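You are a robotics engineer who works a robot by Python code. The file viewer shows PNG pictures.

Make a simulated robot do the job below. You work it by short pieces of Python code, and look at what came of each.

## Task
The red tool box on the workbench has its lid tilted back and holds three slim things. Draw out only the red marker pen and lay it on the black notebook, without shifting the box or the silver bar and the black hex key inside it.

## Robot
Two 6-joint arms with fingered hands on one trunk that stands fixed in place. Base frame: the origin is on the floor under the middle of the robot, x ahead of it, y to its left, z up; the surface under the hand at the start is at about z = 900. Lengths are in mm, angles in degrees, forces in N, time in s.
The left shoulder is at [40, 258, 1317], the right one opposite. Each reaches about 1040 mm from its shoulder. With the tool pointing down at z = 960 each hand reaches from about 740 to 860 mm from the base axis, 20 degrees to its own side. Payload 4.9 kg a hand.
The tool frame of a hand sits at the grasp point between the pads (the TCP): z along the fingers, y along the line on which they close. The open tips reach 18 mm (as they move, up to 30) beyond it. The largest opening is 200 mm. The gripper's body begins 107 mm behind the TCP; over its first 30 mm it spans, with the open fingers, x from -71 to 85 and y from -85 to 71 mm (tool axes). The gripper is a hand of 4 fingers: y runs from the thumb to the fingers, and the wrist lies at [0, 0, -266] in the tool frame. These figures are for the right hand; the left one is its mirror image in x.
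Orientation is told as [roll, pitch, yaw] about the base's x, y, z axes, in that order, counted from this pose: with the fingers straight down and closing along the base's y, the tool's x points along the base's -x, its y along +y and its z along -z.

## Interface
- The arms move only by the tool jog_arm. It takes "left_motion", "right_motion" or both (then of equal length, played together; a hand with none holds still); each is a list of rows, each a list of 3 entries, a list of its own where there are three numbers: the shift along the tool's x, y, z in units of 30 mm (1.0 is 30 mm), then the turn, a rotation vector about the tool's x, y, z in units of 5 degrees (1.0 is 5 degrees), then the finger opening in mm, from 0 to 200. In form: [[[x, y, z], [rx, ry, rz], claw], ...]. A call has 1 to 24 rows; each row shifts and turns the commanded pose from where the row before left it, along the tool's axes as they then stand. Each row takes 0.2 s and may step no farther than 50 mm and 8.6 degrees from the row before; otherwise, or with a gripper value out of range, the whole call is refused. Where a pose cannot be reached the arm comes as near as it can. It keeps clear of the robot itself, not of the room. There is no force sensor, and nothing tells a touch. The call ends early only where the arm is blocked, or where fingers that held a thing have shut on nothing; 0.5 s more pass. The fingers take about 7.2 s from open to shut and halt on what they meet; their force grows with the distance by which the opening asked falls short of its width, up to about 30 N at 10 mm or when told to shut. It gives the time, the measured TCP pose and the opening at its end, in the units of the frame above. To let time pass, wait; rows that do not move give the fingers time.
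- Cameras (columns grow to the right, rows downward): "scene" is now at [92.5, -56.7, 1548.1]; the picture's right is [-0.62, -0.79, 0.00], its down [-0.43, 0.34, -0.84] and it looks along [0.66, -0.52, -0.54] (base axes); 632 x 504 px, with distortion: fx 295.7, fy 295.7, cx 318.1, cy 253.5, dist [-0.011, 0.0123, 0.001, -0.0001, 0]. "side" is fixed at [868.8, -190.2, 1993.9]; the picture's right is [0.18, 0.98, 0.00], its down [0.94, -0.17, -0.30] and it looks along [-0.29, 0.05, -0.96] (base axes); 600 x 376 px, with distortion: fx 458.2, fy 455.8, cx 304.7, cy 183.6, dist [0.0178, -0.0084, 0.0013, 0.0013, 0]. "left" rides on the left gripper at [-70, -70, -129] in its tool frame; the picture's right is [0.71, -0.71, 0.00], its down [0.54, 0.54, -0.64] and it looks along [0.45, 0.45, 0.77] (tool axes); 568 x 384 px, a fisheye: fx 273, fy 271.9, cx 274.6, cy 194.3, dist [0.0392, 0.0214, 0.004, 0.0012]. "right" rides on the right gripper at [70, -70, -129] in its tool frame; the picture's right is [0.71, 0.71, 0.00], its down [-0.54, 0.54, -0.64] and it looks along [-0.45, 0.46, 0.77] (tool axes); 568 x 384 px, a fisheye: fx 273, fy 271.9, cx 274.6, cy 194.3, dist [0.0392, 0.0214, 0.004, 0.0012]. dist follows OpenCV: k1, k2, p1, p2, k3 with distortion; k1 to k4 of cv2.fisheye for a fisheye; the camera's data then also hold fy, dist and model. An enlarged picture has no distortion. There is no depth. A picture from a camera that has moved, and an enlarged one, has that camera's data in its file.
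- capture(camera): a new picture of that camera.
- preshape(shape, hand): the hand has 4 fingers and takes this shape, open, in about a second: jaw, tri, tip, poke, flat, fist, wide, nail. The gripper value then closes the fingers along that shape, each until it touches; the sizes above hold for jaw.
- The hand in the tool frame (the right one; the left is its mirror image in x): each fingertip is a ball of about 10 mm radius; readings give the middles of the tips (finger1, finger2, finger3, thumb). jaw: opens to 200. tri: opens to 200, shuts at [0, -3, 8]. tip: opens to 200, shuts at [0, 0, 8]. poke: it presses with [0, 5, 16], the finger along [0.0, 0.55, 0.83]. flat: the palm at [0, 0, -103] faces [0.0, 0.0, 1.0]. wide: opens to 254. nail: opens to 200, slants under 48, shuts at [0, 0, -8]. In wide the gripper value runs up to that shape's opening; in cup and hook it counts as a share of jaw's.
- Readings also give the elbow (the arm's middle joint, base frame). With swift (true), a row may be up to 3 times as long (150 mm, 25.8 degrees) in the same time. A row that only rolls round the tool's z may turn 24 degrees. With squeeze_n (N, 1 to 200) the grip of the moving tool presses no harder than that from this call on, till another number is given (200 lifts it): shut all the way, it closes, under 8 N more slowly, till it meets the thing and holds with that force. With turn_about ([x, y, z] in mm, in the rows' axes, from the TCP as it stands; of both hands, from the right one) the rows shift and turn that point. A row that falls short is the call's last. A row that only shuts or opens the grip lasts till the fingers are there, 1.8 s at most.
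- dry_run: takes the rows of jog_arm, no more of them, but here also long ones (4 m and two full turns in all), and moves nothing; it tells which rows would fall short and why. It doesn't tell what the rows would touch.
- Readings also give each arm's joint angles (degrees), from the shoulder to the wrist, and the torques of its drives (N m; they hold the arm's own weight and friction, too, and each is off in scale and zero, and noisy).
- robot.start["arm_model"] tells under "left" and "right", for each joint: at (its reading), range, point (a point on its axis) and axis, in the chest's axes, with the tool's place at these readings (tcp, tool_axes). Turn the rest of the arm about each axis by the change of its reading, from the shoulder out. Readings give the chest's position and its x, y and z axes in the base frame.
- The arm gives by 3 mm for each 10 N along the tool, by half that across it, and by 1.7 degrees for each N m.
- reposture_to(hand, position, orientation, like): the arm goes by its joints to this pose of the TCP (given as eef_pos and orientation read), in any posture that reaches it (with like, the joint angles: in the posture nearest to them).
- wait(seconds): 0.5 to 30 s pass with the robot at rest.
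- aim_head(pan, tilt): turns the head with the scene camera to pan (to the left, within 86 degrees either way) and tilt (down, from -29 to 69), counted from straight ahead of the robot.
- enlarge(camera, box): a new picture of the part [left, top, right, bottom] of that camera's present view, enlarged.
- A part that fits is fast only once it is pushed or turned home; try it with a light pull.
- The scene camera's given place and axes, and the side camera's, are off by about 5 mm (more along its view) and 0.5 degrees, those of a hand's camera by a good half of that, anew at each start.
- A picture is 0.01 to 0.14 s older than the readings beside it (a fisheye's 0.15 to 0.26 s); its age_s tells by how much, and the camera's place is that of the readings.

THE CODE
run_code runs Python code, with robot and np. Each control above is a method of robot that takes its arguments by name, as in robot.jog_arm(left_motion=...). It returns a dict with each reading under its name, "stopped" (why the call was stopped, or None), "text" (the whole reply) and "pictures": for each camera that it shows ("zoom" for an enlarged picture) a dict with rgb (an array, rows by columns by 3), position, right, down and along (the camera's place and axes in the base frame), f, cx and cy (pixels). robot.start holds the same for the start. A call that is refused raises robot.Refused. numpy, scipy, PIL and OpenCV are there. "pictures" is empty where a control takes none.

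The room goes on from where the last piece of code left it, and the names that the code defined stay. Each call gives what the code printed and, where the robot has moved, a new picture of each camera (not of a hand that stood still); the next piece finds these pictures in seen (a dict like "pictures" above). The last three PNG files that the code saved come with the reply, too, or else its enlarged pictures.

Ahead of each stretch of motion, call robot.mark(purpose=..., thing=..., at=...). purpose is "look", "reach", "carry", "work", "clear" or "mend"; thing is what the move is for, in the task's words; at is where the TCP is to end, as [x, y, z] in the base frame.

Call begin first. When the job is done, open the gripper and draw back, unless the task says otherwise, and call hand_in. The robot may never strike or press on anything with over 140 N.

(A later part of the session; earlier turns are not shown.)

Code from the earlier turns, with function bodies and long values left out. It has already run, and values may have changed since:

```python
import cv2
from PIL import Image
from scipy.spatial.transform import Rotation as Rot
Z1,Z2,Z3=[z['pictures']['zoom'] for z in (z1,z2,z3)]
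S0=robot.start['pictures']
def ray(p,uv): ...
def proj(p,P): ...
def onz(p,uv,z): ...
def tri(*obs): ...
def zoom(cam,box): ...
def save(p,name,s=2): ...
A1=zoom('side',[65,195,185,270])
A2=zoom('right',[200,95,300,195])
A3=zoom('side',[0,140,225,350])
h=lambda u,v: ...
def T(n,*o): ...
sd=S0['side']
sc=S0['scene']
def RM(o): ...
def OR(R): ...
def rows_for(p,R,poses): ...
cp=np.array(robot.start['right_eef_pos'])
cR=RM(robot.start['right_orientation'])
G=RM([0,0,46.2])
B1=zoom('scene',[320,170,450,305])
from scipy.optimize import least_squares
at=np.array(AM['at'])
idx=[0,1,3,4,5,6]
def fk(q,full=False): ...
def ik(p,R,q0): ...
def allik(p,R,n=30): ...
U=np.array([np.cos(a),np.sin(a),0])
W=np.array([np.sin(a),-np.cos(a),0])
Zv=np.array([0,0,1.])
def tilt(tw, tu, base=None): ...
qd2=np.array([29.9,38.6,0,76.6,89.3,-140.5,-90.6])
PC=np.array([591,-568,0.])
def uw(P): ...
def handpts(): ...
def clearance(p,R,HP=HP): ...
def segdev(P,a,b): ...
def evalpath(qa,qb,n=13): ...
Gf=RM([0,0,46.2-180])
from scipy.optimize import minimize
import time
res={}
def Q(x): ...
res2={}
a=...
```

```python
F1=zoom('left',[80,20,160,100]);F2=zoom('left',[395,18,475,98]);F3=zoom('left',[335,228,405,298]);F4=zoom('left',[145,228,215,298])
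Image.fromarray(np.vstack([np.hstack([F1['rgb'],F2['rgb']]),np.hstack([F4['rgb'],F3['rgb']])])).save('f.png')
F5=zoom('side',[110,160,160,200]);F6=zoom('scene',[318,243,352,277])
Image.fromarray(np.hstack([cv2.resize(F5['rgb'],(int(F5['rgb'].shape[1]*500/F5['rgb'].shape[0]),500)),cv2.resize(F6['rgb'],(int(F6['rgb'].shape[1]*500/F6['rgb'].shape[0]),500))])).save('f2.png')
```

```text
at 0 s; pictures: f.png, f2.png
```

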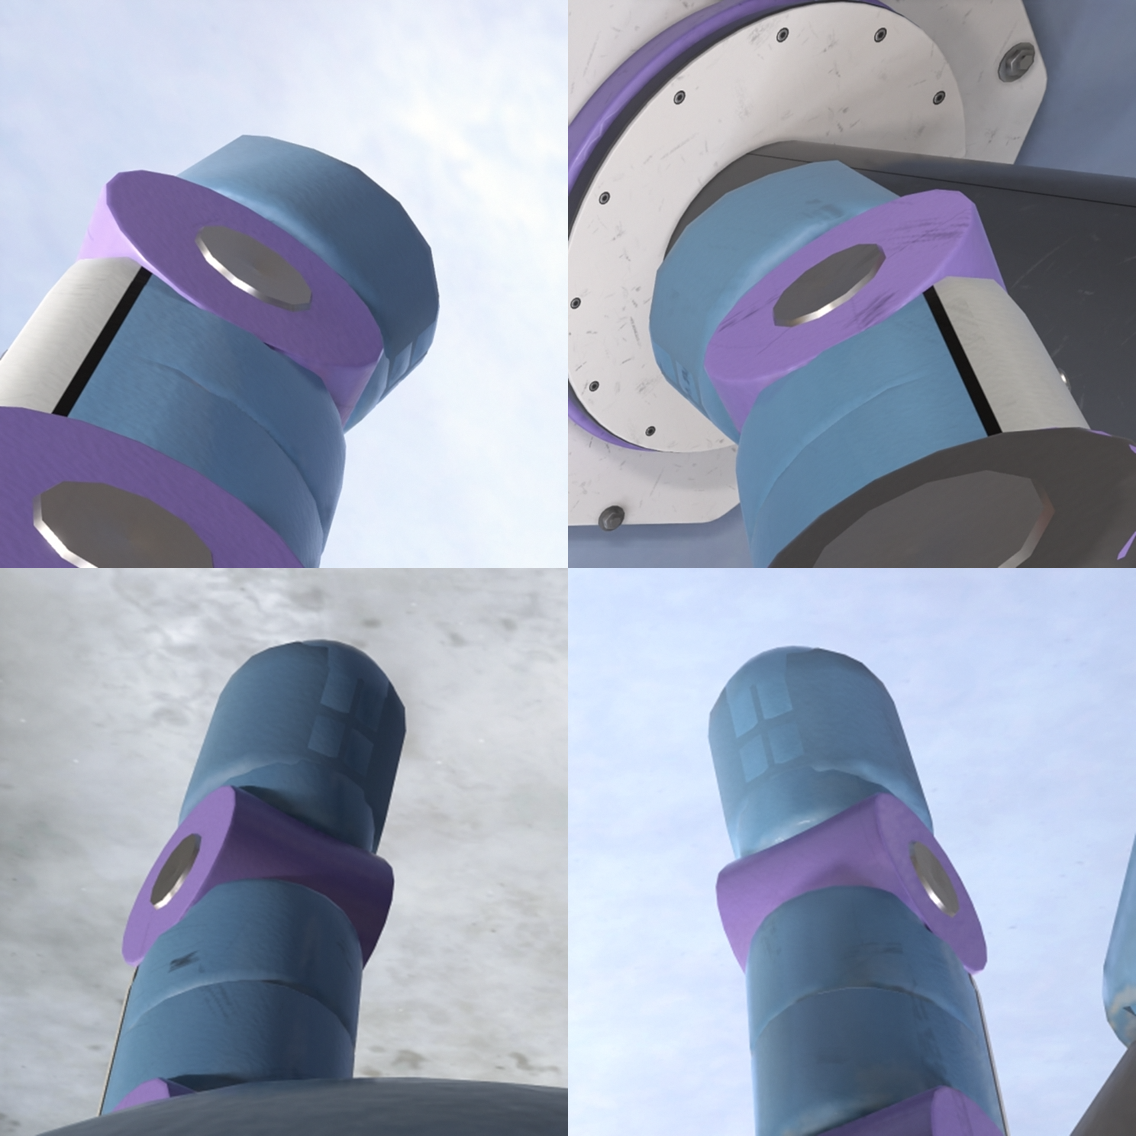

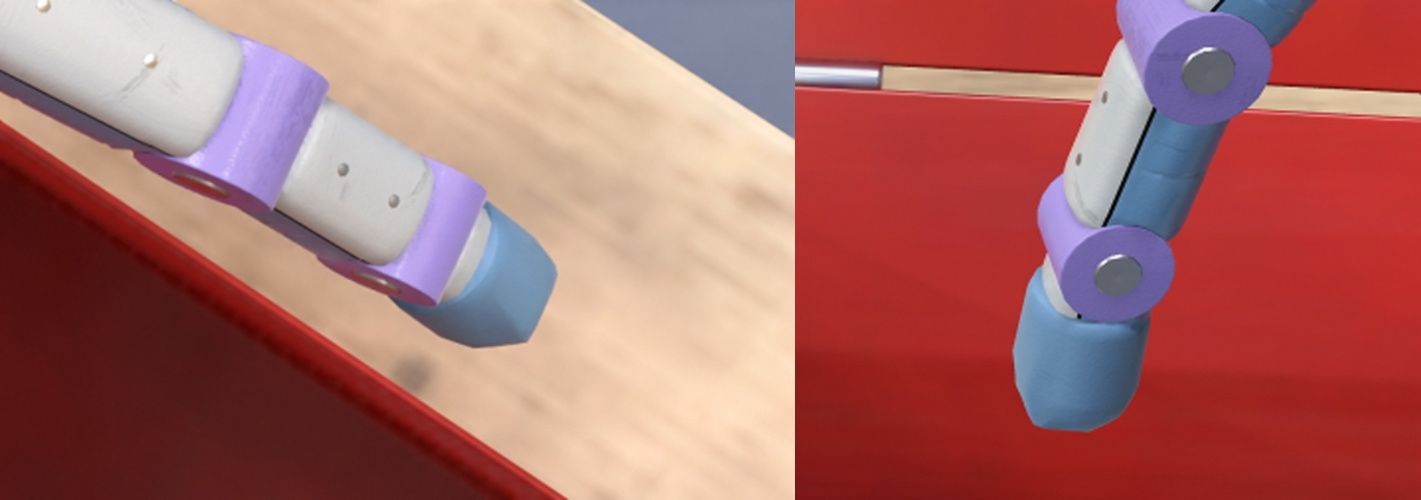

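```python
def show(r):
    print(r['stopped'],'t',r['time_s'])
    for k in ('right_eef_pos','right_orientation','right_finger_gap','right_fingertips','right_joint angles','right_joint torques'): print(' ',k,r[k])
def slerp(A,B,t): return A@Rot.from_rotvec(Rot.from_matrix(A.T@B).as_rotvec()*t).as_matrix()
ss=lambda t:t*t*(3-2*t)
def play(poses,**kw):
    global cp,cR,last
    last=robot.jog_arm(right_motion=rows_for(cp,cR,poses),**kw)
    cp,cR=np.array(poses[-1][0],float),poses[-1][1]
    show(last);print('  cmd',cp,OR(cR));return last
def line(p,R,g,n): 
    p=np.array(p,float);return [(cp+(p-cp)*ss(i/n),slerp(cR,R,ss(i/n)),g) for i in range(1,n+1)]
robot.mark(purpose='reach',thing='red marker pen',at=[591,-568,932])
r=robot.preshape(shape='tip',hand='right');show(r)
tgt=np.array([589,-566,1065.]);n=24
poses=[]
for i in range(1,n+1):
    s=ss(i/n);p=cp+(tgt-cp)*s;p[2]=cp[2]+(tgt[2]-cp[2])*s**2
    poses.append((p,slerp(cR,G,s),36))
r1=play(poses)
```

```text
None t 0.9
  right_eef_pos [487.1, -553.7, 1115.4]
  right_orientation [0.0, -0.2, -29.2]
  right_finger_gap 199.9
  right_fingertips [[145.2, -0.1, -11.9], [-0.1, 109.9, 8.3], [-145.3, -0.3, -12.0], [-0.4, -110.1, 7.9]]
  right_joint angles [-9.6, 115.2, 0.0, 101.4, -93.7, 90.2, 103.1]
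  right_joint torques [9.6, 17.1, -3.2, -5.62, 0.11, -0.02, 0.16]
None t 6.2
  right_eef_pos [588.5, -566.4, 1065.8]
  right_orientation [0.3, 0.1, 46.5]
  right_finger_gap 35.7
  right_fingertips [[145.5, -0.3, -12.4], [-0.4, 27.5, 8.4], [-146.3, -0.4, -13.9], [-0.1, -26.9, 8.1]]
  right_joint angles [-38.7, 139.0, 0.0, 80.6, -55.7, 69.2, 17.2]
  right_joint torques [15.2, 11.1, -3.08, -10.14, -0.05, -0.12, 0.16]
  cmd [ 589. -566. 1065.] [ 0.   0.  46.2]
at 6 s; pictures: scene, right, side
```

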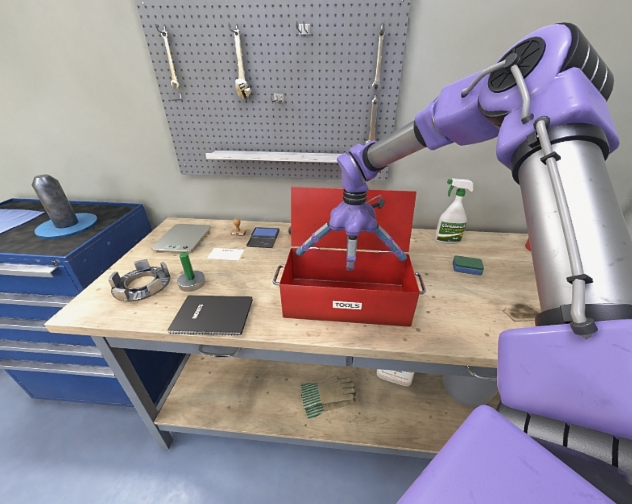

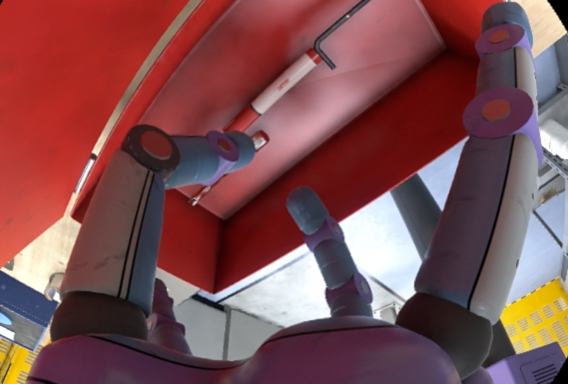

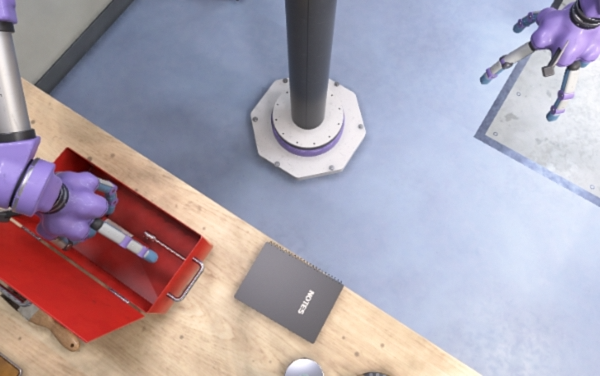

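```python
H1=seen['right'];SC1=seen['scene'];SD1=seen['side']
C1=zoom('right',[235,20,365,150]);C2=zoom('right',[195,115,335,255]);C3=zoom('scene',[270,170,430,330])
save(C1,'c1.png');save(C2,'c2.png');save(C3,'c3.png')
print({a:b for a,b in C1.items() if a!='rgb'})
```

```text
{'position': array([ 590.4, -665. , 1194.4]), 'right': array([-1., -0.,  0.]), 'down': array([-0. ,  0.8,  0.6]), 'along': array([-0. ,  0.6, -0.8]), 'f': 963.1, 'cx': 176.0, 'cy': 726.1, 'age_s': 0.213}
at 6 s; pictures: c1.png, c2.png, c3.png
```

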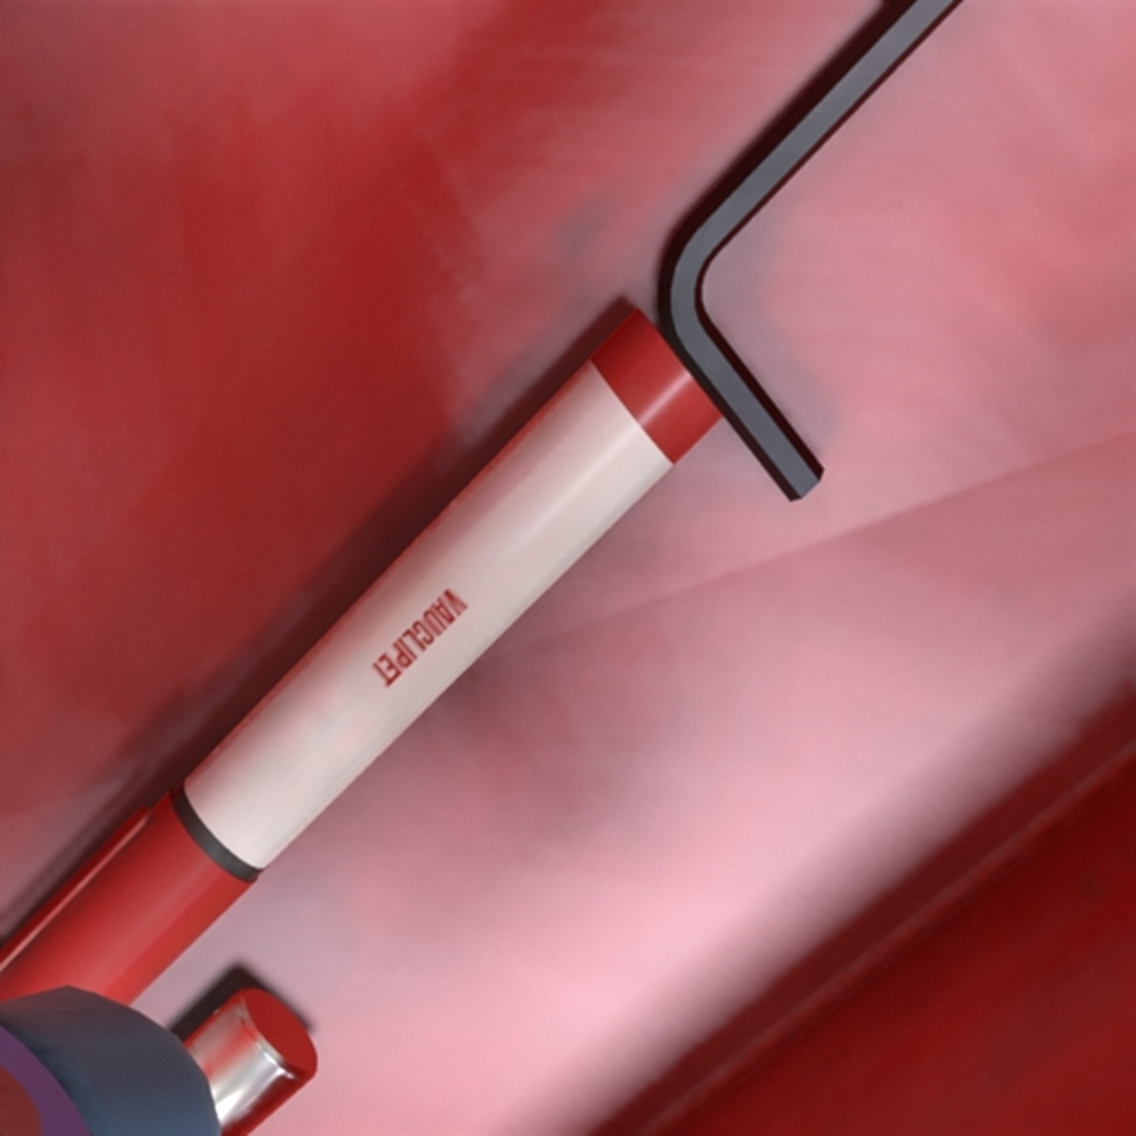

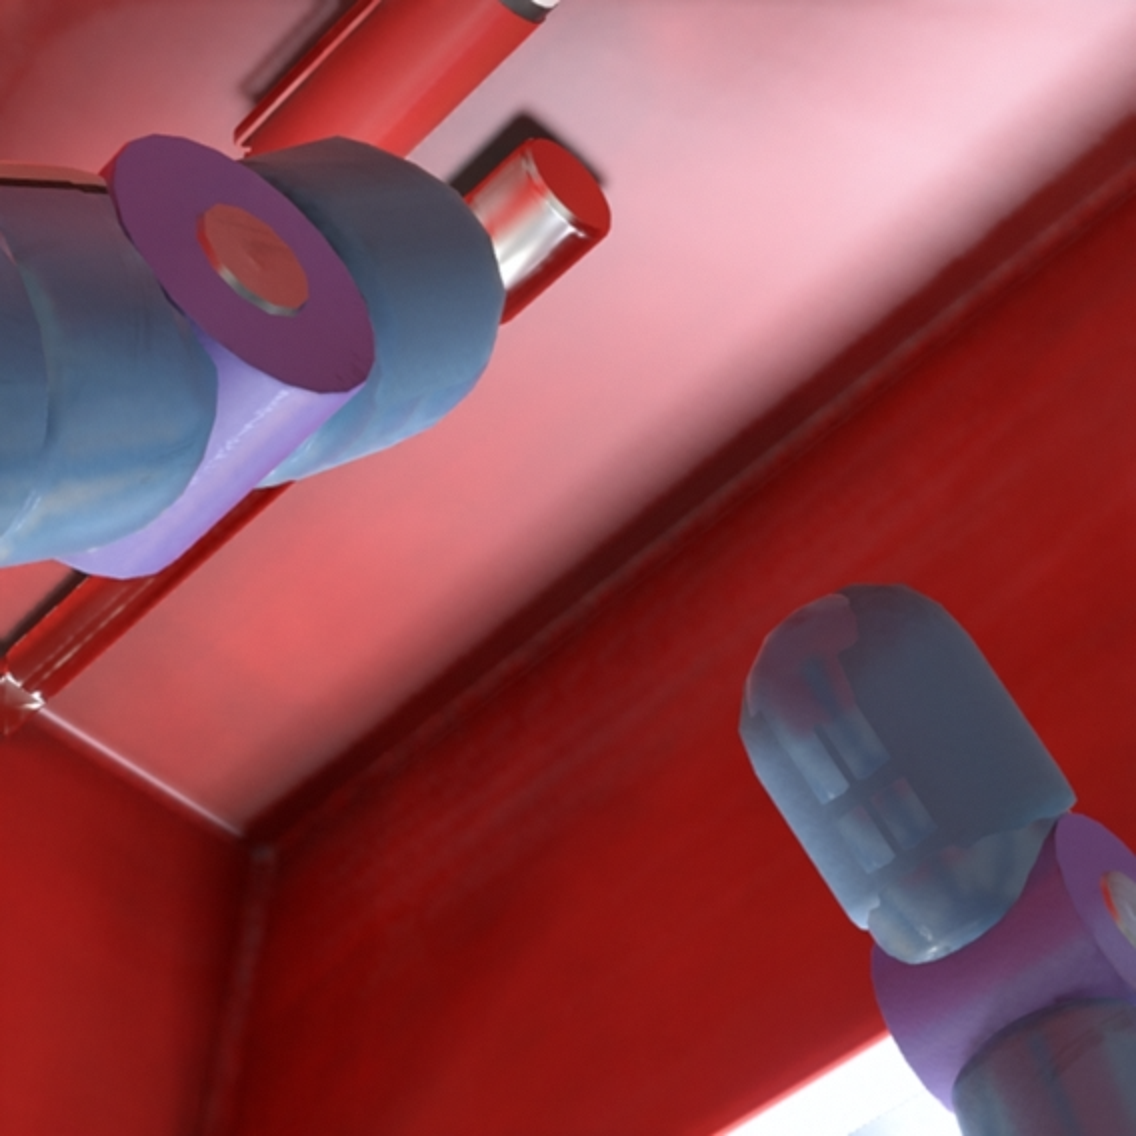

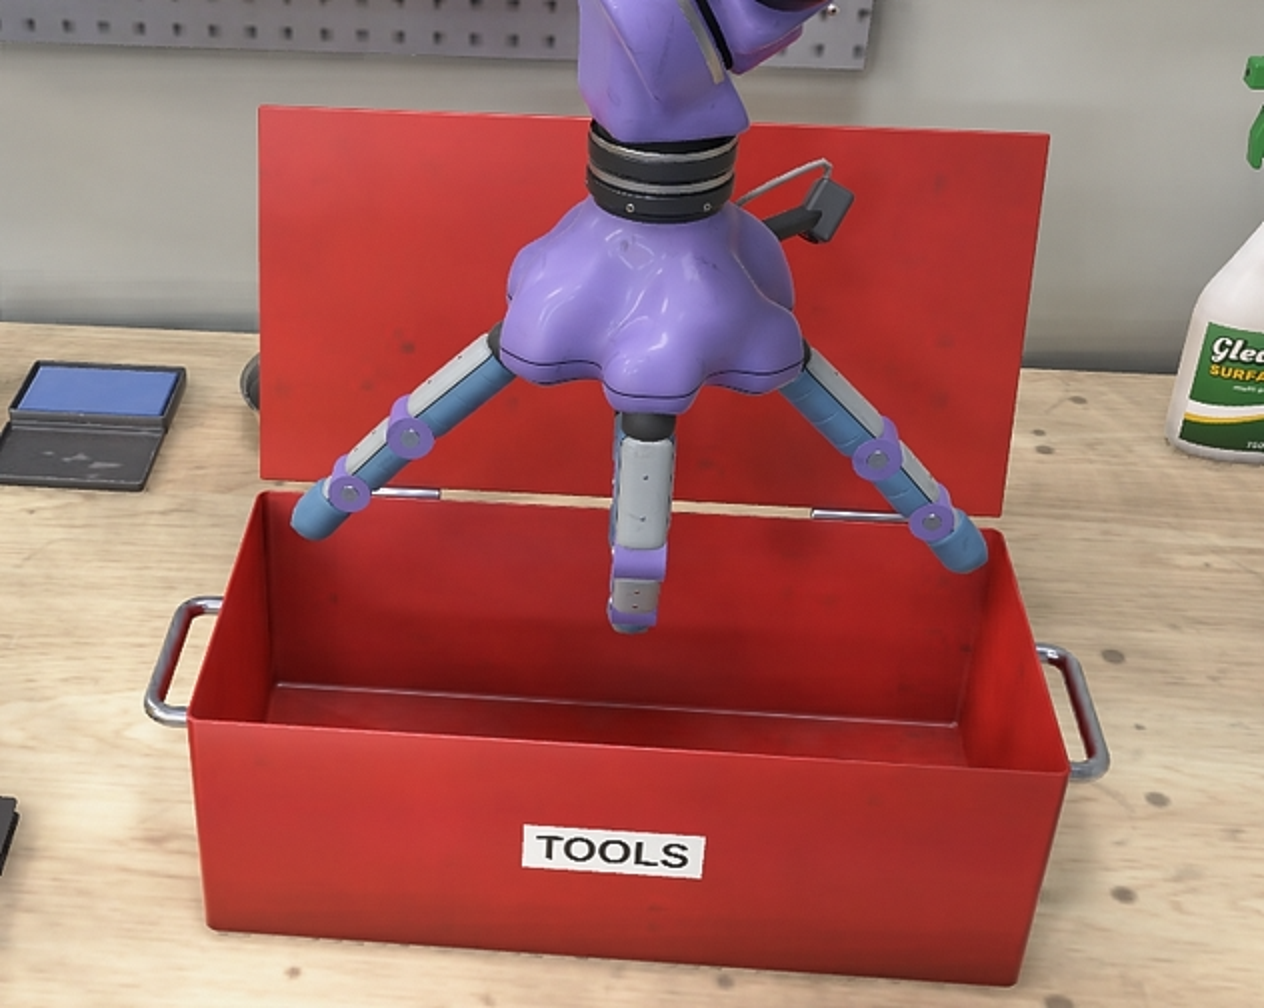

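```python
def tipsW(r): return np.array(r['right_eef_pos'])+np.array(r['right_fingertips'])@RM(r['right_orientation']).T
print(proj(C2,tipsW(r1))*2,C2['f']);print(proj(C3,tipsW(r1))*2)
OBS={
'hexshort':[('d',A1,h(453,166)),('h',A2,h(366,88)),('h',C1,h(808,484))],
'V':[('d',A1,h(494,334)),('h',A2,h(377,527)),('h',C1,h(459,597))],
'T':[('d',A1,h(541,366)),('h',A2,h(446,616)),('h',C1,h(380,677))],
'band':[('d',A1,h(663,441)),('h',A2,h(606,772)),('h',C1,h(224,824))],
'rw':[('d',A1,h(408,265)),('h',A2,h(246,292)),('h',C1,h(632,411))],
'bar':[('h',A2,h(860,778)),('h',C1,h(281,1032))],
'clip':[('d',A1,h(787,581)),('h',A2,h(722,1046)),('h',C2,h(237,142))],
'clip0':[('d',A1,h(657,490)),('h',A2,h(566,840)),('h',C1,h(147,812))],
'spot':[('d',A1,h(353,321)),('h',A2,h(92,275)),('h',C1,h(577,234))],
'rimFL':[('d',A3,h(738,345)),('s',C3,h(189,719)),('h',H1,(215,292))],
'rimBL':[('d',A3,h(546,621)),('s',C3,h(261,492)),('h',S0['right'],(257,301))],
'floorBR':[('d',A3,h(172,308)),('s',C3,h(957,724))],
'floorBL':[('h',Z2,(338,564)),('s',C3,h(277,684))],
'floorFR':[('h',H1,(445,48)),('d',A3,h(348,96))],
'botFL':[('d',A3,h(779,382)),('s',C3,h(208,928))],
'lidTL':[('d',A3,h(331,725)),('s',C3,h(259,106))],
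'lidBL':[('d',A3,h(535,632)),('s',C3,h(260,478))],
'nb1':[('d',A3,h(856,564)),('s',Z3,(224,320.5))],
'nb2':[('d',A3,h(1139,731)),('s',Z3,(82,318))],
'notes':[('d',A3,h(1113,583)),('s',Z3,(104,353))],
'nb3':[('d',A3,h(972,366)),('s',Z3,(199,399))],
'nb4':[('d',sd,(343,286)),('s',Z3,(39,394))],
}
tw1=tipsW(r1)
KN=[('h',C2,h(857,692),tw1[1],.7),('s',C3,h(313,518),tw1[2],1.2),('s',C3,h(966,551),tw1[0],1.2)]
def adj(p,x):
    M=np.stack([p['right'],p['down'],p['along']],1);M2=M@Rot.from_rotvec(np.radians(x[3:6])).as_matrix()
    q=dict(p);q.update(position=p['position']+M@x[:3],right=M2[:,0],down=M2[:,1],along=M2[:,2]);return q
def BA():
    names=list(OBS);X0=[tri(*[(p,uv) for c,p,uv in OBS[n]])[0] for n in names]
    sig=np.r_[3,3,4,.3,.3,.3,5,5,8,.5,.5,.5,5,5,8,.5,.5,.5]
    def f(x):
        cam=dict(h=x[:6],s=x[6:12],d=x[12:18]);r=[x[:18]/sig]
        for i,n in enumerate(names):
            X=x[18+3*i:21+3*i]
            for c,p,uv in OBS[n]:
                o,d=ray(adj(p,cam[c]),uv);r.append(np.cross(d,X-o)/(np.linalg.norm(X-o)*.004 if c=='h' else 1.))
        for c,p,uv,X,s in KN:
            o,d=ray(adj(p,cam[c]),uv);r.append(np.cross(d,X-o)/s)
        return np.concatenate(r)
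    s=least_squares(f,np.r_[np.zeros(18),np.ravel(X0)])
    C=np.sqrt(np.diag(np.linalg.inv(s.jac.T@s.jac)))
    print('cost',s.cost,s.x[:18].reshape(3,6))
    P={n:s.x[18+3*i:21+3*i] for i,n in enumerate(names)}
    for i,n in enumerate(names): print(n,P[n],uw(P[n]),C[18+3*i:21+3*i])
    return dict(h=s.x[:6],s=s.x[6:12],d=s.x[12:18]),P
CAM,PTS=BA()
for n in ('V','T','band','rw','spot','hexshort'): print(n,tri(*[(p,uv) for c,p,uv in OBS[n] if c=='h']))
```

```text
[[ 3136.4 -1283.5]
 [  858.7   668.9]
 [ -364.8  1421.8]
 [  375.1   275.3]] 1053.3
[[967.8 566.4]
 [638.4 622.2]
 [323.7 530.4]
 [639.4 555. ]]
cost 8.534328245477278 [[-0.3 -1.5 -0.9  0.2  0.2 -0.1]
 [ 2.3  3.   8.3 -0.2  0.1  0.1]
 [ 0.9  1.5  3.5 -0.2  0.2  0.3]]
hexshort [ 525.7 -601.   908.9] [-69.  -24.3 908.9] [1.  1.2 2.7]
V [ 573.1 -589.   923. ] [-27.6   1.7 923. ] [0.9 1.1 2.4]
T [ 583.1 -578.5  923.3] [-13.    1.6 923.3] [0.9 1.  2.3]
band [ 604.9 -554.   916.2] [ 19.7   0.3 916.2] [0.9 1.  2.3]
rw [ 551.  -610.4  916. ] [-58.3   0.5 916. ] [0.9 1.2 2.6]
bar [ 596.4 -520.5  916.3] [ 38.  -29.  916.3] [1.3 1.6 3.6]
clip [ 643.9 -527.4  918.6] [ 66.   10.  918.6] [1.  1.  2.2]
clip0 [ 616.4 -556.1  917.1] [ 26.1  10.1 917.1] [0.9 1.  2.3]
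spot [ 559.1 -628.7  905.5] [-65.9  19.  905.5] [1.  1.3 2.8]
rimFL [ 654.6 -369.3 1029.5] [ 187.4  -91.6 1029.5] [1.1 1.1 1.5]
rimBL [ 790.1 -495.6 1030.4] [ 190.    93.6 1030.4] [1.5 1.2 1.7]
floorBR [ 531.  -762.6  907.8] [-182.    91.4  907.8] [1.3 2.  2.5]
floorBL [ 785.7 -496.4  906.8] [186.4  91.  906.8] [3.5 1.9 3.4]
floorFR [ 400.2 -639.9  905.3] [-183.9  -87.9  905.3] [2.3 1.7 4.1]
botFL [ 655.8 -369.4  903. ] [188.2 -90.7 903. ] [1.4 1.3 2.3]
lidTL [ 832.3 -534.3 1216.3] [ 191.3  150.8 1216.3] [2.  1.6 1.8]
lidBL [ 795.6 -500.  1034.5] [ 190.6  100.6 1034.5] [1.6 1.4 1.9]
nb1 [ 782.3 -336.3  913.4] [299.6 -22.3 913.4] [1.8 1.6 2.4]
nb2 [ 915.2 -176.7  913.8] [506.8 -36.8 913.8] [2.6 2.2 3. ]
notes [ 824.7 -176.4  912.8] [ 444.4 -102.3  912.8] [2.3 2.  2.8]
nb3 [ 670.3 -242.5  911. ] [ 289.8 -168.1  911. ] [1.8 1.6 2.5]
nb4 [804.9 -85.9 910.7] [ 496.  -179.3  910.7] [2.6 2.3 3. ]
V (array([ 573.1, -588.7,  929.7]), [0.6, 0.6])
T (array([ 583.1, -578.3,  929.6]), [0.7, 0.7])
band (array([ 605. , -553.8,  921.6]), [0.2, 0.2])
rw (array([ 551.8, -609.2,  920.7]), [0.6, 0.6])
spot (array([ 559.6, -627.7,  911.6]), [1.3, 1.3])
hexshort (array([ 526.4, -600. ,  914.8]), [0.8, 0.8])
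at 6 s; pictures: none, as the robot has not moved
```

```python
gp=PC+4*U+0.4*W
robot.mark(purpose='reach',thing='red marker pen',at=[float(gp[0]),float(gp[1]),925])
r2=play(line(gp+[0,0,935],G,32,11))
H2=seen['right'] 
H2=r2['pictures'].get('right',None)
D1=zoom('right',[205,95,365,255]);D2=zoom('right',[290,50,420,180])
save(D1,'d1.png');save(D2,'d2.png')
```

```text
None t 8.8
  right_eef_pos [593.6, -564.3, 934.3]
  right_orientation [0.3, 0.1, 46.5]
  right_finger_gap 32.1
  right_fingertips [[145.5, -0.3, -12.4], [-0.6, 25.3, 7.6], [-146.3, -0.4, -13.9], [0.2, -26.3, 7.7]]
  right_joint angles [-55.2, 141.8, 0.0, 76.8, -43.6, 53.8, 17.8]
  right_joint torques [16.58, 7.92, -3.22, -9.52, 0.02, -0.14, 0.17]
  cmd [ 594.1 -565.4  935. ] [ 0.   0.  46.2]
at 9 s; pictures: scene, right, side, d1.png, d2.png
```

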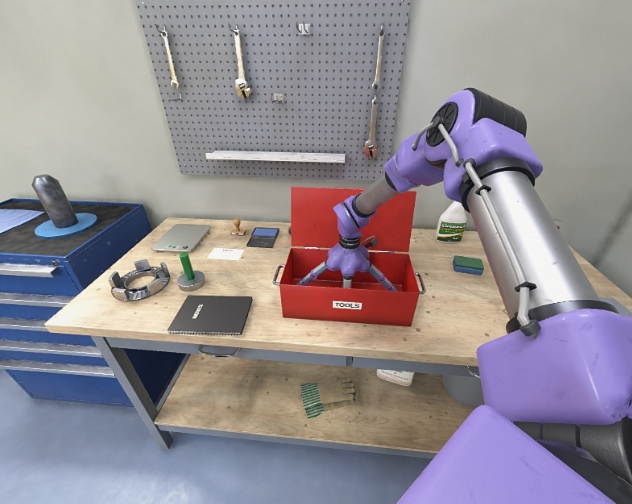

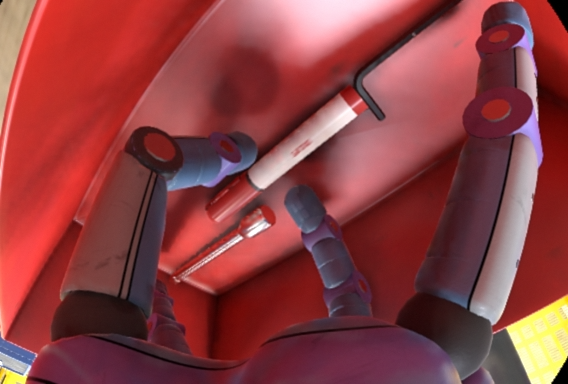

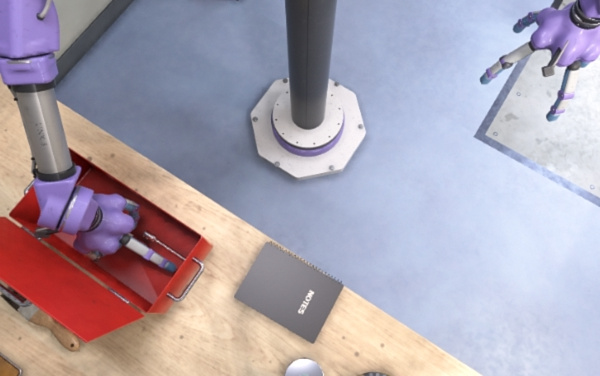

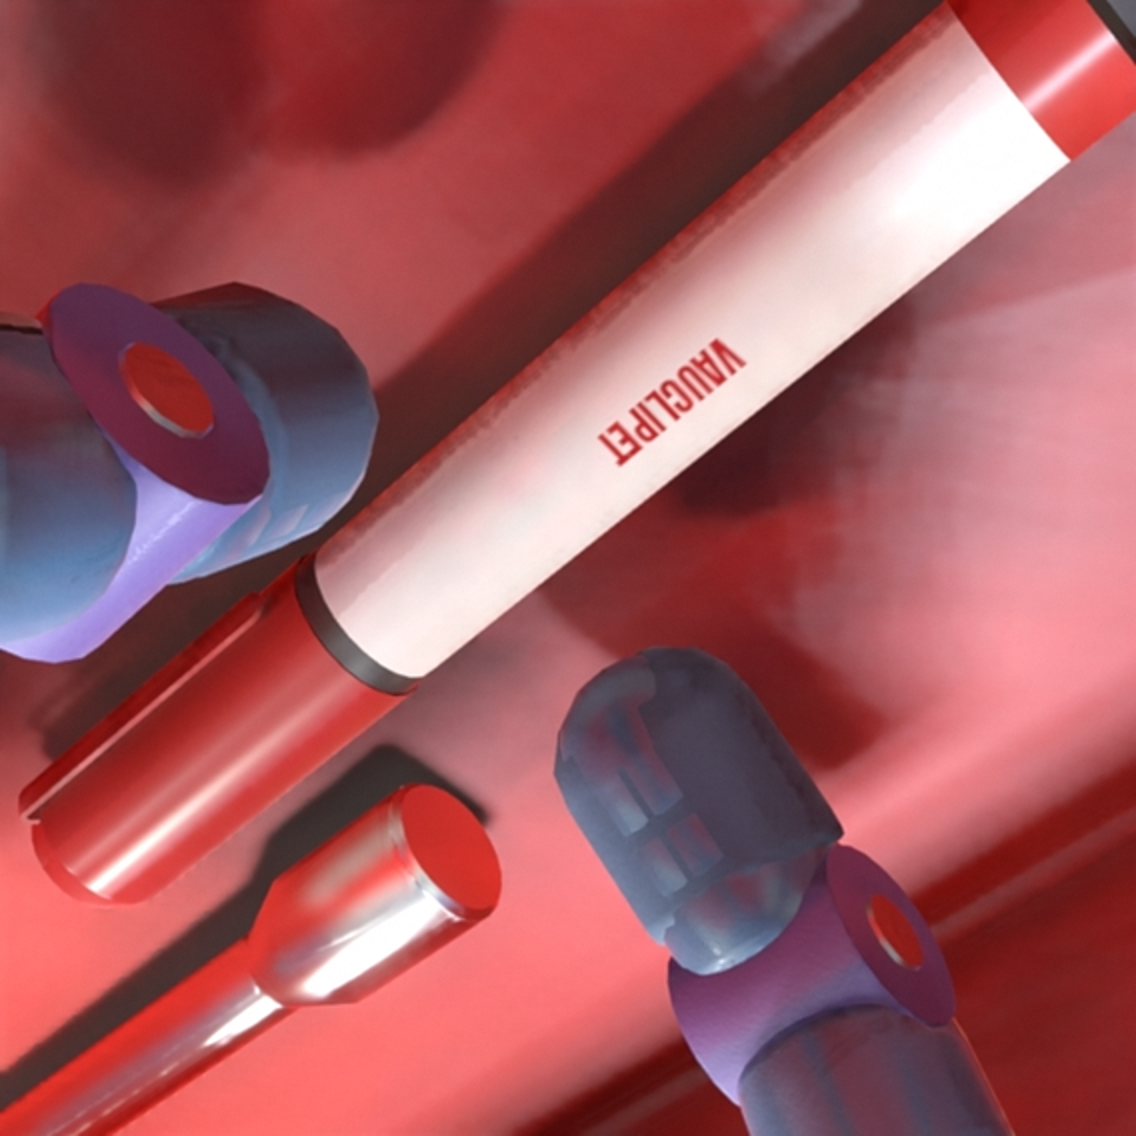

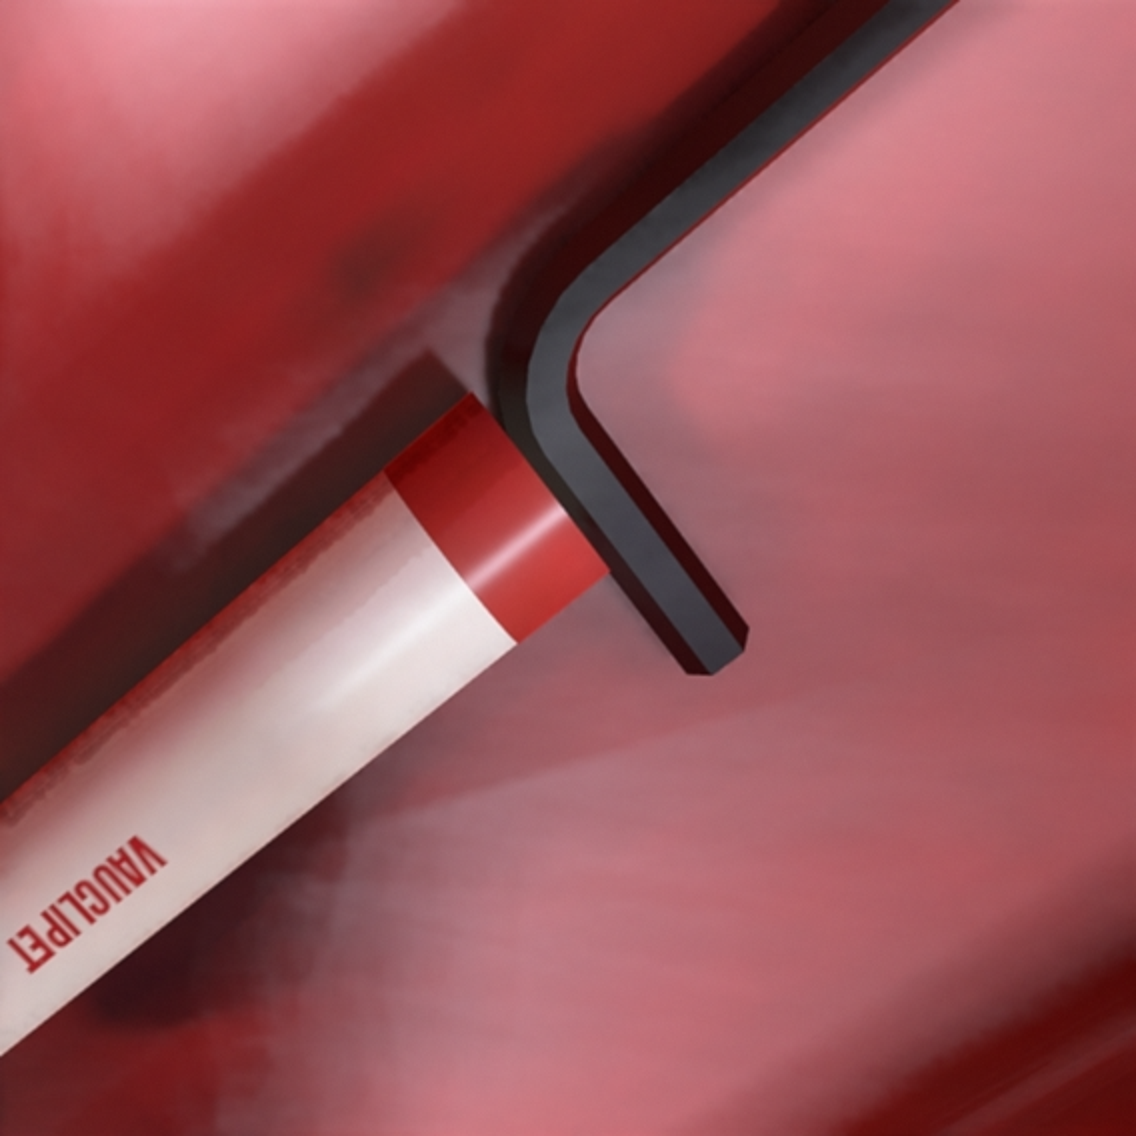

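```python
OBS['V'].append(('h',D1,h(731,350)));OBS['T'].append(('h',D1,h(607,451)))
OBS['band'].append(('h',D1,h(373,614)));OBS['rw'].append(('h',D2,h(450,557)))
OBS['bar'].append(('h',D1,h(448,850)));OBS['hexshort'].append(('h',D2,h(717,652)));OBS['spot'].append(('h',D2,h(361,270)))
OBS['clip'].append(('h',D1,h(22,812)));OBS['clip0'].append(('h',D1,h(258,600)))
tw2=tipsW(r2);KN.append(('h',D1,h(660,740),tw2[1],.7))
CAM,PTS=BA()
print('tips',uw(tw2))
Da=adj(D2,CAM['h']);o,d1=ray(Da,h(383,470));o,d2=ray(Da,h(518,644));print('diam',np.linalg.norm(d1-d2)*np.linalg.norm(PTS['rw']-o))
print('tail',uw(onz(Da,h(541,482),PTS['rw'][2])),'capend',uw(onz(adj(A1,CAM['d']),h(826,552),PTS['rw'][2])))
print(proj(adj(D1,CAM['h']),tw2)*2)
```

```text
cost 9.668222968823885 [[-0.2 -0.8 -1.3  0.3  0.1 -0.1]
 [ 2.4  2.8  7.9 -0.2  0.1  0.1]
 [ 1.1  1.5  2.8 -0.2  0.2  0.3]]
hexshort [ 525.6 -601.2  909.1] [-69.2 -24.3 909.1] [0.8 0.8 1.6]
V [ 573.  -589.2  923. ] [-27.7   1.7 923. ] [0.7 0.8 1.5]
T [ 583.1 -578.6  923.1] [-13.1   1.7 923.1] [0.6 0.8 1.4]
band [ 605. -554.  916.] [ 19.8   0.5 916. ] [0.7 0.8 1.4]
rw [ 551.1 -610.7  915.4] [-58.4   0.8 915.4] [0.7 0.8 1.6]
bar [ 596.7 -520.4  915.9] [ 38.3 -28.8 915.9] [0.8 1.5 2. ]
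clip [ 644.1 -527.4  918.4] [ 66.   10.2 918.4] [0.8 0.9 1.4]
clip0 [ 616.6 -556.2  916.9] [ 26.2  10.3 916.9] [0.7 0.8 1.4]
spot [ 559.4 -628.8  905.3] [-65.8  19.3 905.3] [0.8 0.9 1.9]
rimFL [ 654.6 -369.2 1029.6] [ 187.5  -91.7 1029.6] [1.1 1.1 1.4]
rimBL [ 790.3 -495.6 1030.4] [ 190.2   93.8 1030.4] [1.4 1.2 1.6]
floorBR [ 531.2 -762.9  907.6] [-182.1   91.7  907.6] [1.3 1.9 2.4]
floorBL [ 786.  -496.5  906.5] [186.6  91.3 906.5] [3.4 1.9 3.2]
floorFR [ 400.2 -640.1  905.4] [-184.1  -87.8  905.4] [2.3 1.5 3.9]
botFL [ 655.8 -369.3  902.9] [188.3 -90.7 902.9] [1.3 1.3 2.2]
lidTL [ 832.6 -534.4 1216.3] [ 191.5  151.1 1216.3] [1.8 1.6 1.7]
lidBL [ 795.8 -500.  1034.4] [ 190.8  100.8 1034.4] [1.4 1.4 1.9]
nb1 [ 782.4 -336.2  913.4] [299.8 -22.3 913.4] [1.7 1.5 2.3]
nb2 [ 915.4 -176.4  913.8] [507.1 -36.9 913.8] [2.5 2.2 2.9]
notes [ 824.8 -176.2  912.8] [ 444.6 -102.4  912.8] [2.2 2.  2.7]
nb3 [ 670.3 -242.3  911. ] [ 289.9 -168.2  911. ] [1.7 1.6 2.4]
nb4 [804.9 -85.6 910.7] [ 496.3 -179.5  910.7] [2.5 2.2 2.9]
tips [[-141.     0.4  947. ]
 [   4.9  -26.   926.8]
 [ 150.8   -1.   947.9]
 [   4.4   25.6  926.5]]
diam 16.99543448831285
tail [-66.6   1.  915.4] capend [ 68.2  -0.  915.4]
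[[2540.1 -822. ]
 [ 659.1  744.6]
 [-364.2 1382.5]
 [ 279.   425.3]]
at 9 s; pictures: none, as the robot has not moved
```

```python
gp=PC+2*U+1.0*W+[0,0,924.3]
robot.mark(purpose='reach',thing='red marker pen',at=[float(v) for v in gp])
poses=line(gp,G,29,4)+[(gp,G,0)]
r3=play(poses,squeeze_n=7)
E1=zoom('right',[205,95,365,255]);save(E1,'e1.png')
```

```text
None t 11.3
  right_eef_pos [592.8, -566.8, 923.2]
  right_orientation [0.3, 0.1, 46.5]
  right_finger_gap 11.4
  right_fingertips [[130.8, -0.5, -2.2], [-0.8, 15.1, 7.4], [-130.9, 0.1, -2.0], [-0.1, -15.6, 8.3]]
  right_joint angles [-56.4, 141.7, 0.0, 76.4, -42.8, 52.7, 17.6]
  right_joint torques [16.32, 8.51, -2.81, -9.75, 0.12, -0.1, 0.16]
  cmd [ 593.1 -567.2  924.3] [ 0.   0.  46.2]
at 11 s; pictures: scene, right, side, e1.png
```

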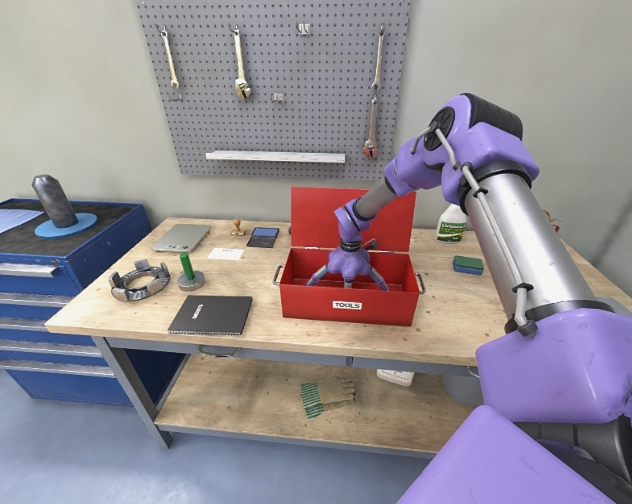

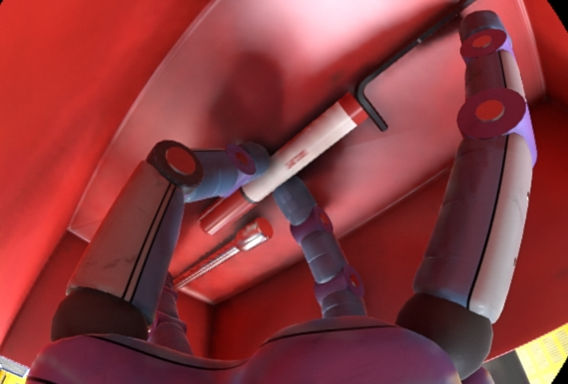

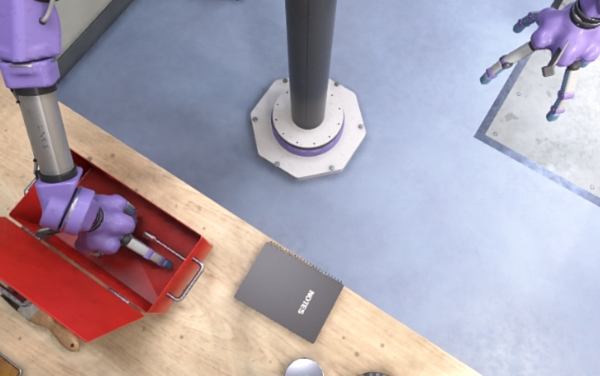

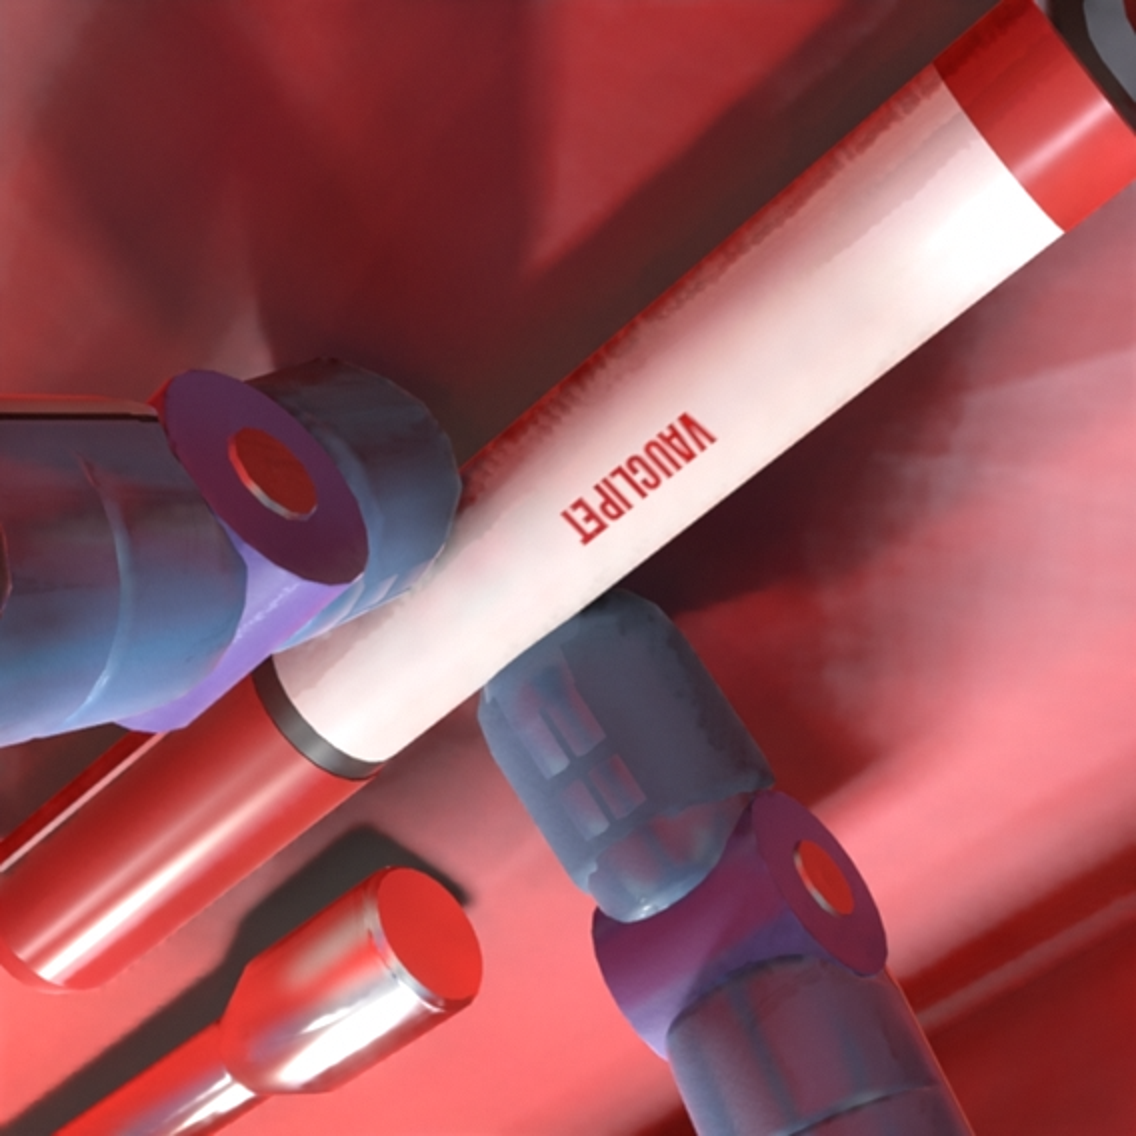

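```python
r=robot.capture(camera='right');print(r['text'])
Ea=adj(E1,CAM['h'])
for n in ('V','T','band','rw','bar'): print(n,proj(Ea,PTS[n])*2)
tw3=tipsW(r3);print(uw(tw3),proj(Ea,tw3)*2)
E2=zoom('right',[235,135,315,215]);save(E2,'e2.png')
E3=zoom('right',[400,0,540,110]);save(E3,'e3.png')
```

```text
taken
V [[715.7 410.5]]
T [[587.1 515.1]]
band [[346.  679.1]]
rw [[1010.8  129.2]]
bar [[428.4 917.1]]
[[-128.7    1.7  925.6]
 [   2.8  -14.7  915.9]
 [ 133.    -0.3  925. ]
 [   2.3   16.   914.8]] [[2072.6 -651. ]
 [ 577.   668.4]
 [-277.2 1235.8]
 [ 350.3  470.2]]
at 11 s; pictures: e2.png, e3.png
```

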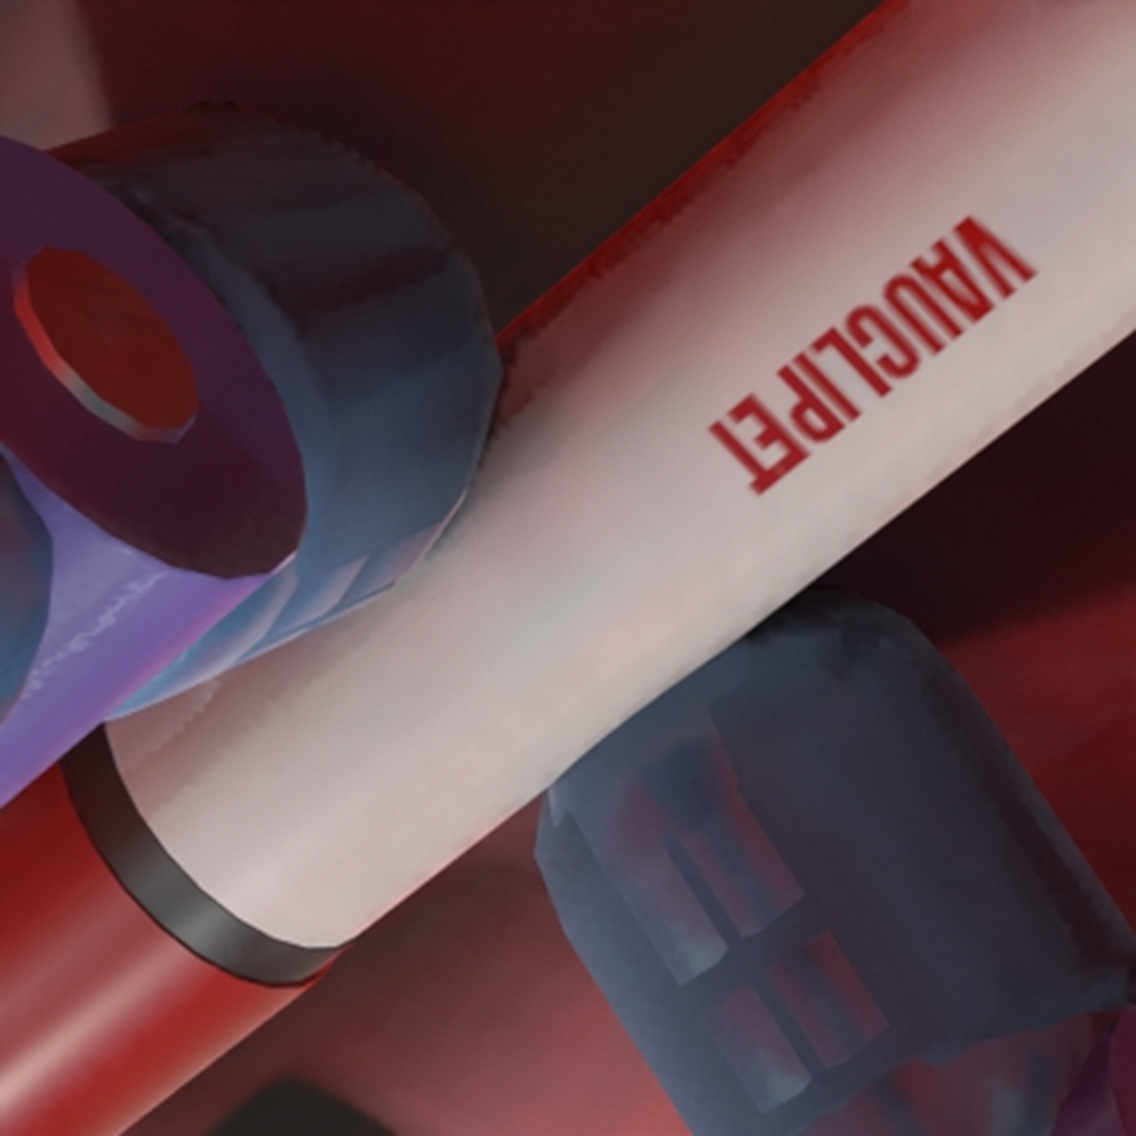

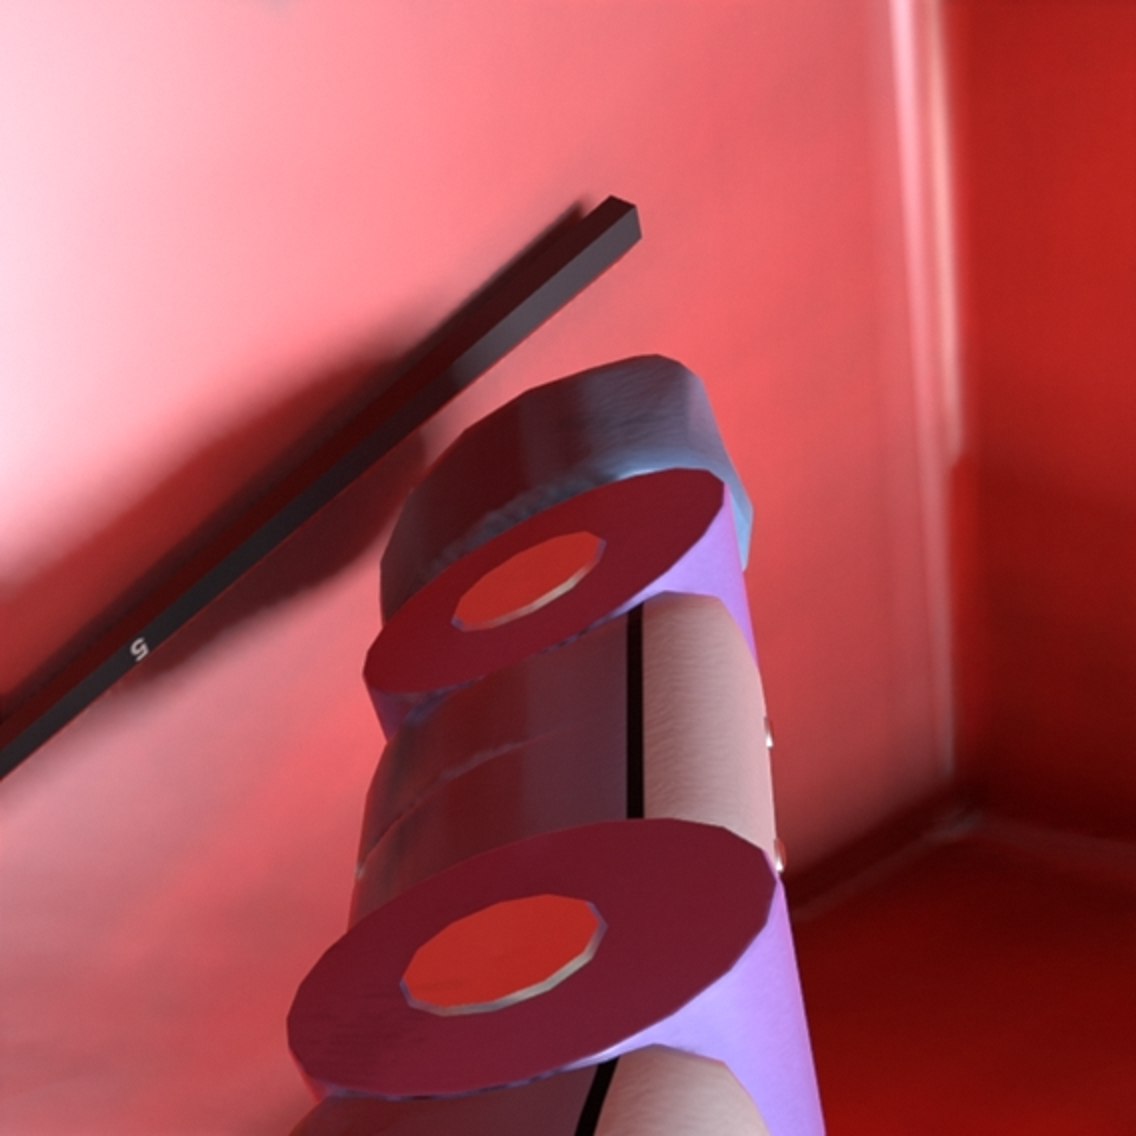

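```python
robot.mark(purpose='carry',thing='red marker pen',at=[788,-211,932])
p0=cp.copy()
r4=play([(p0+[0,0,d],G,0) for d in (3,9,17,25,32)])
E4=zoom('right',[205,95,365,255]);save(E4,'e4.png')
```

```text
None t 12.7
  right_eef_pos [592.8, -565.7, 957.4]
  right_orientation [0.3, 0.0, 46.5]
  right_finger_gap 11.0
  right_fingertips [[115.7, 0.3, 5.8], [-0.8, 15.1, 7.4], [-115.7, -0.2, 6.0], [-0.1, -15.6, 8.3]]
  right_joint angles [-52.2, 140.8, 0.0, 77.8, -46.3, 56.1, 18.1]
  right_joint torques [16.54, 8.97, -2.96, -10.09, -0.06, -0.07, 0.06]
  cmd [ 593.1 -567.2  956.3] [ 0.   0.  46.2]
at 13 s; pictures: scene, right, side, e4.png
```

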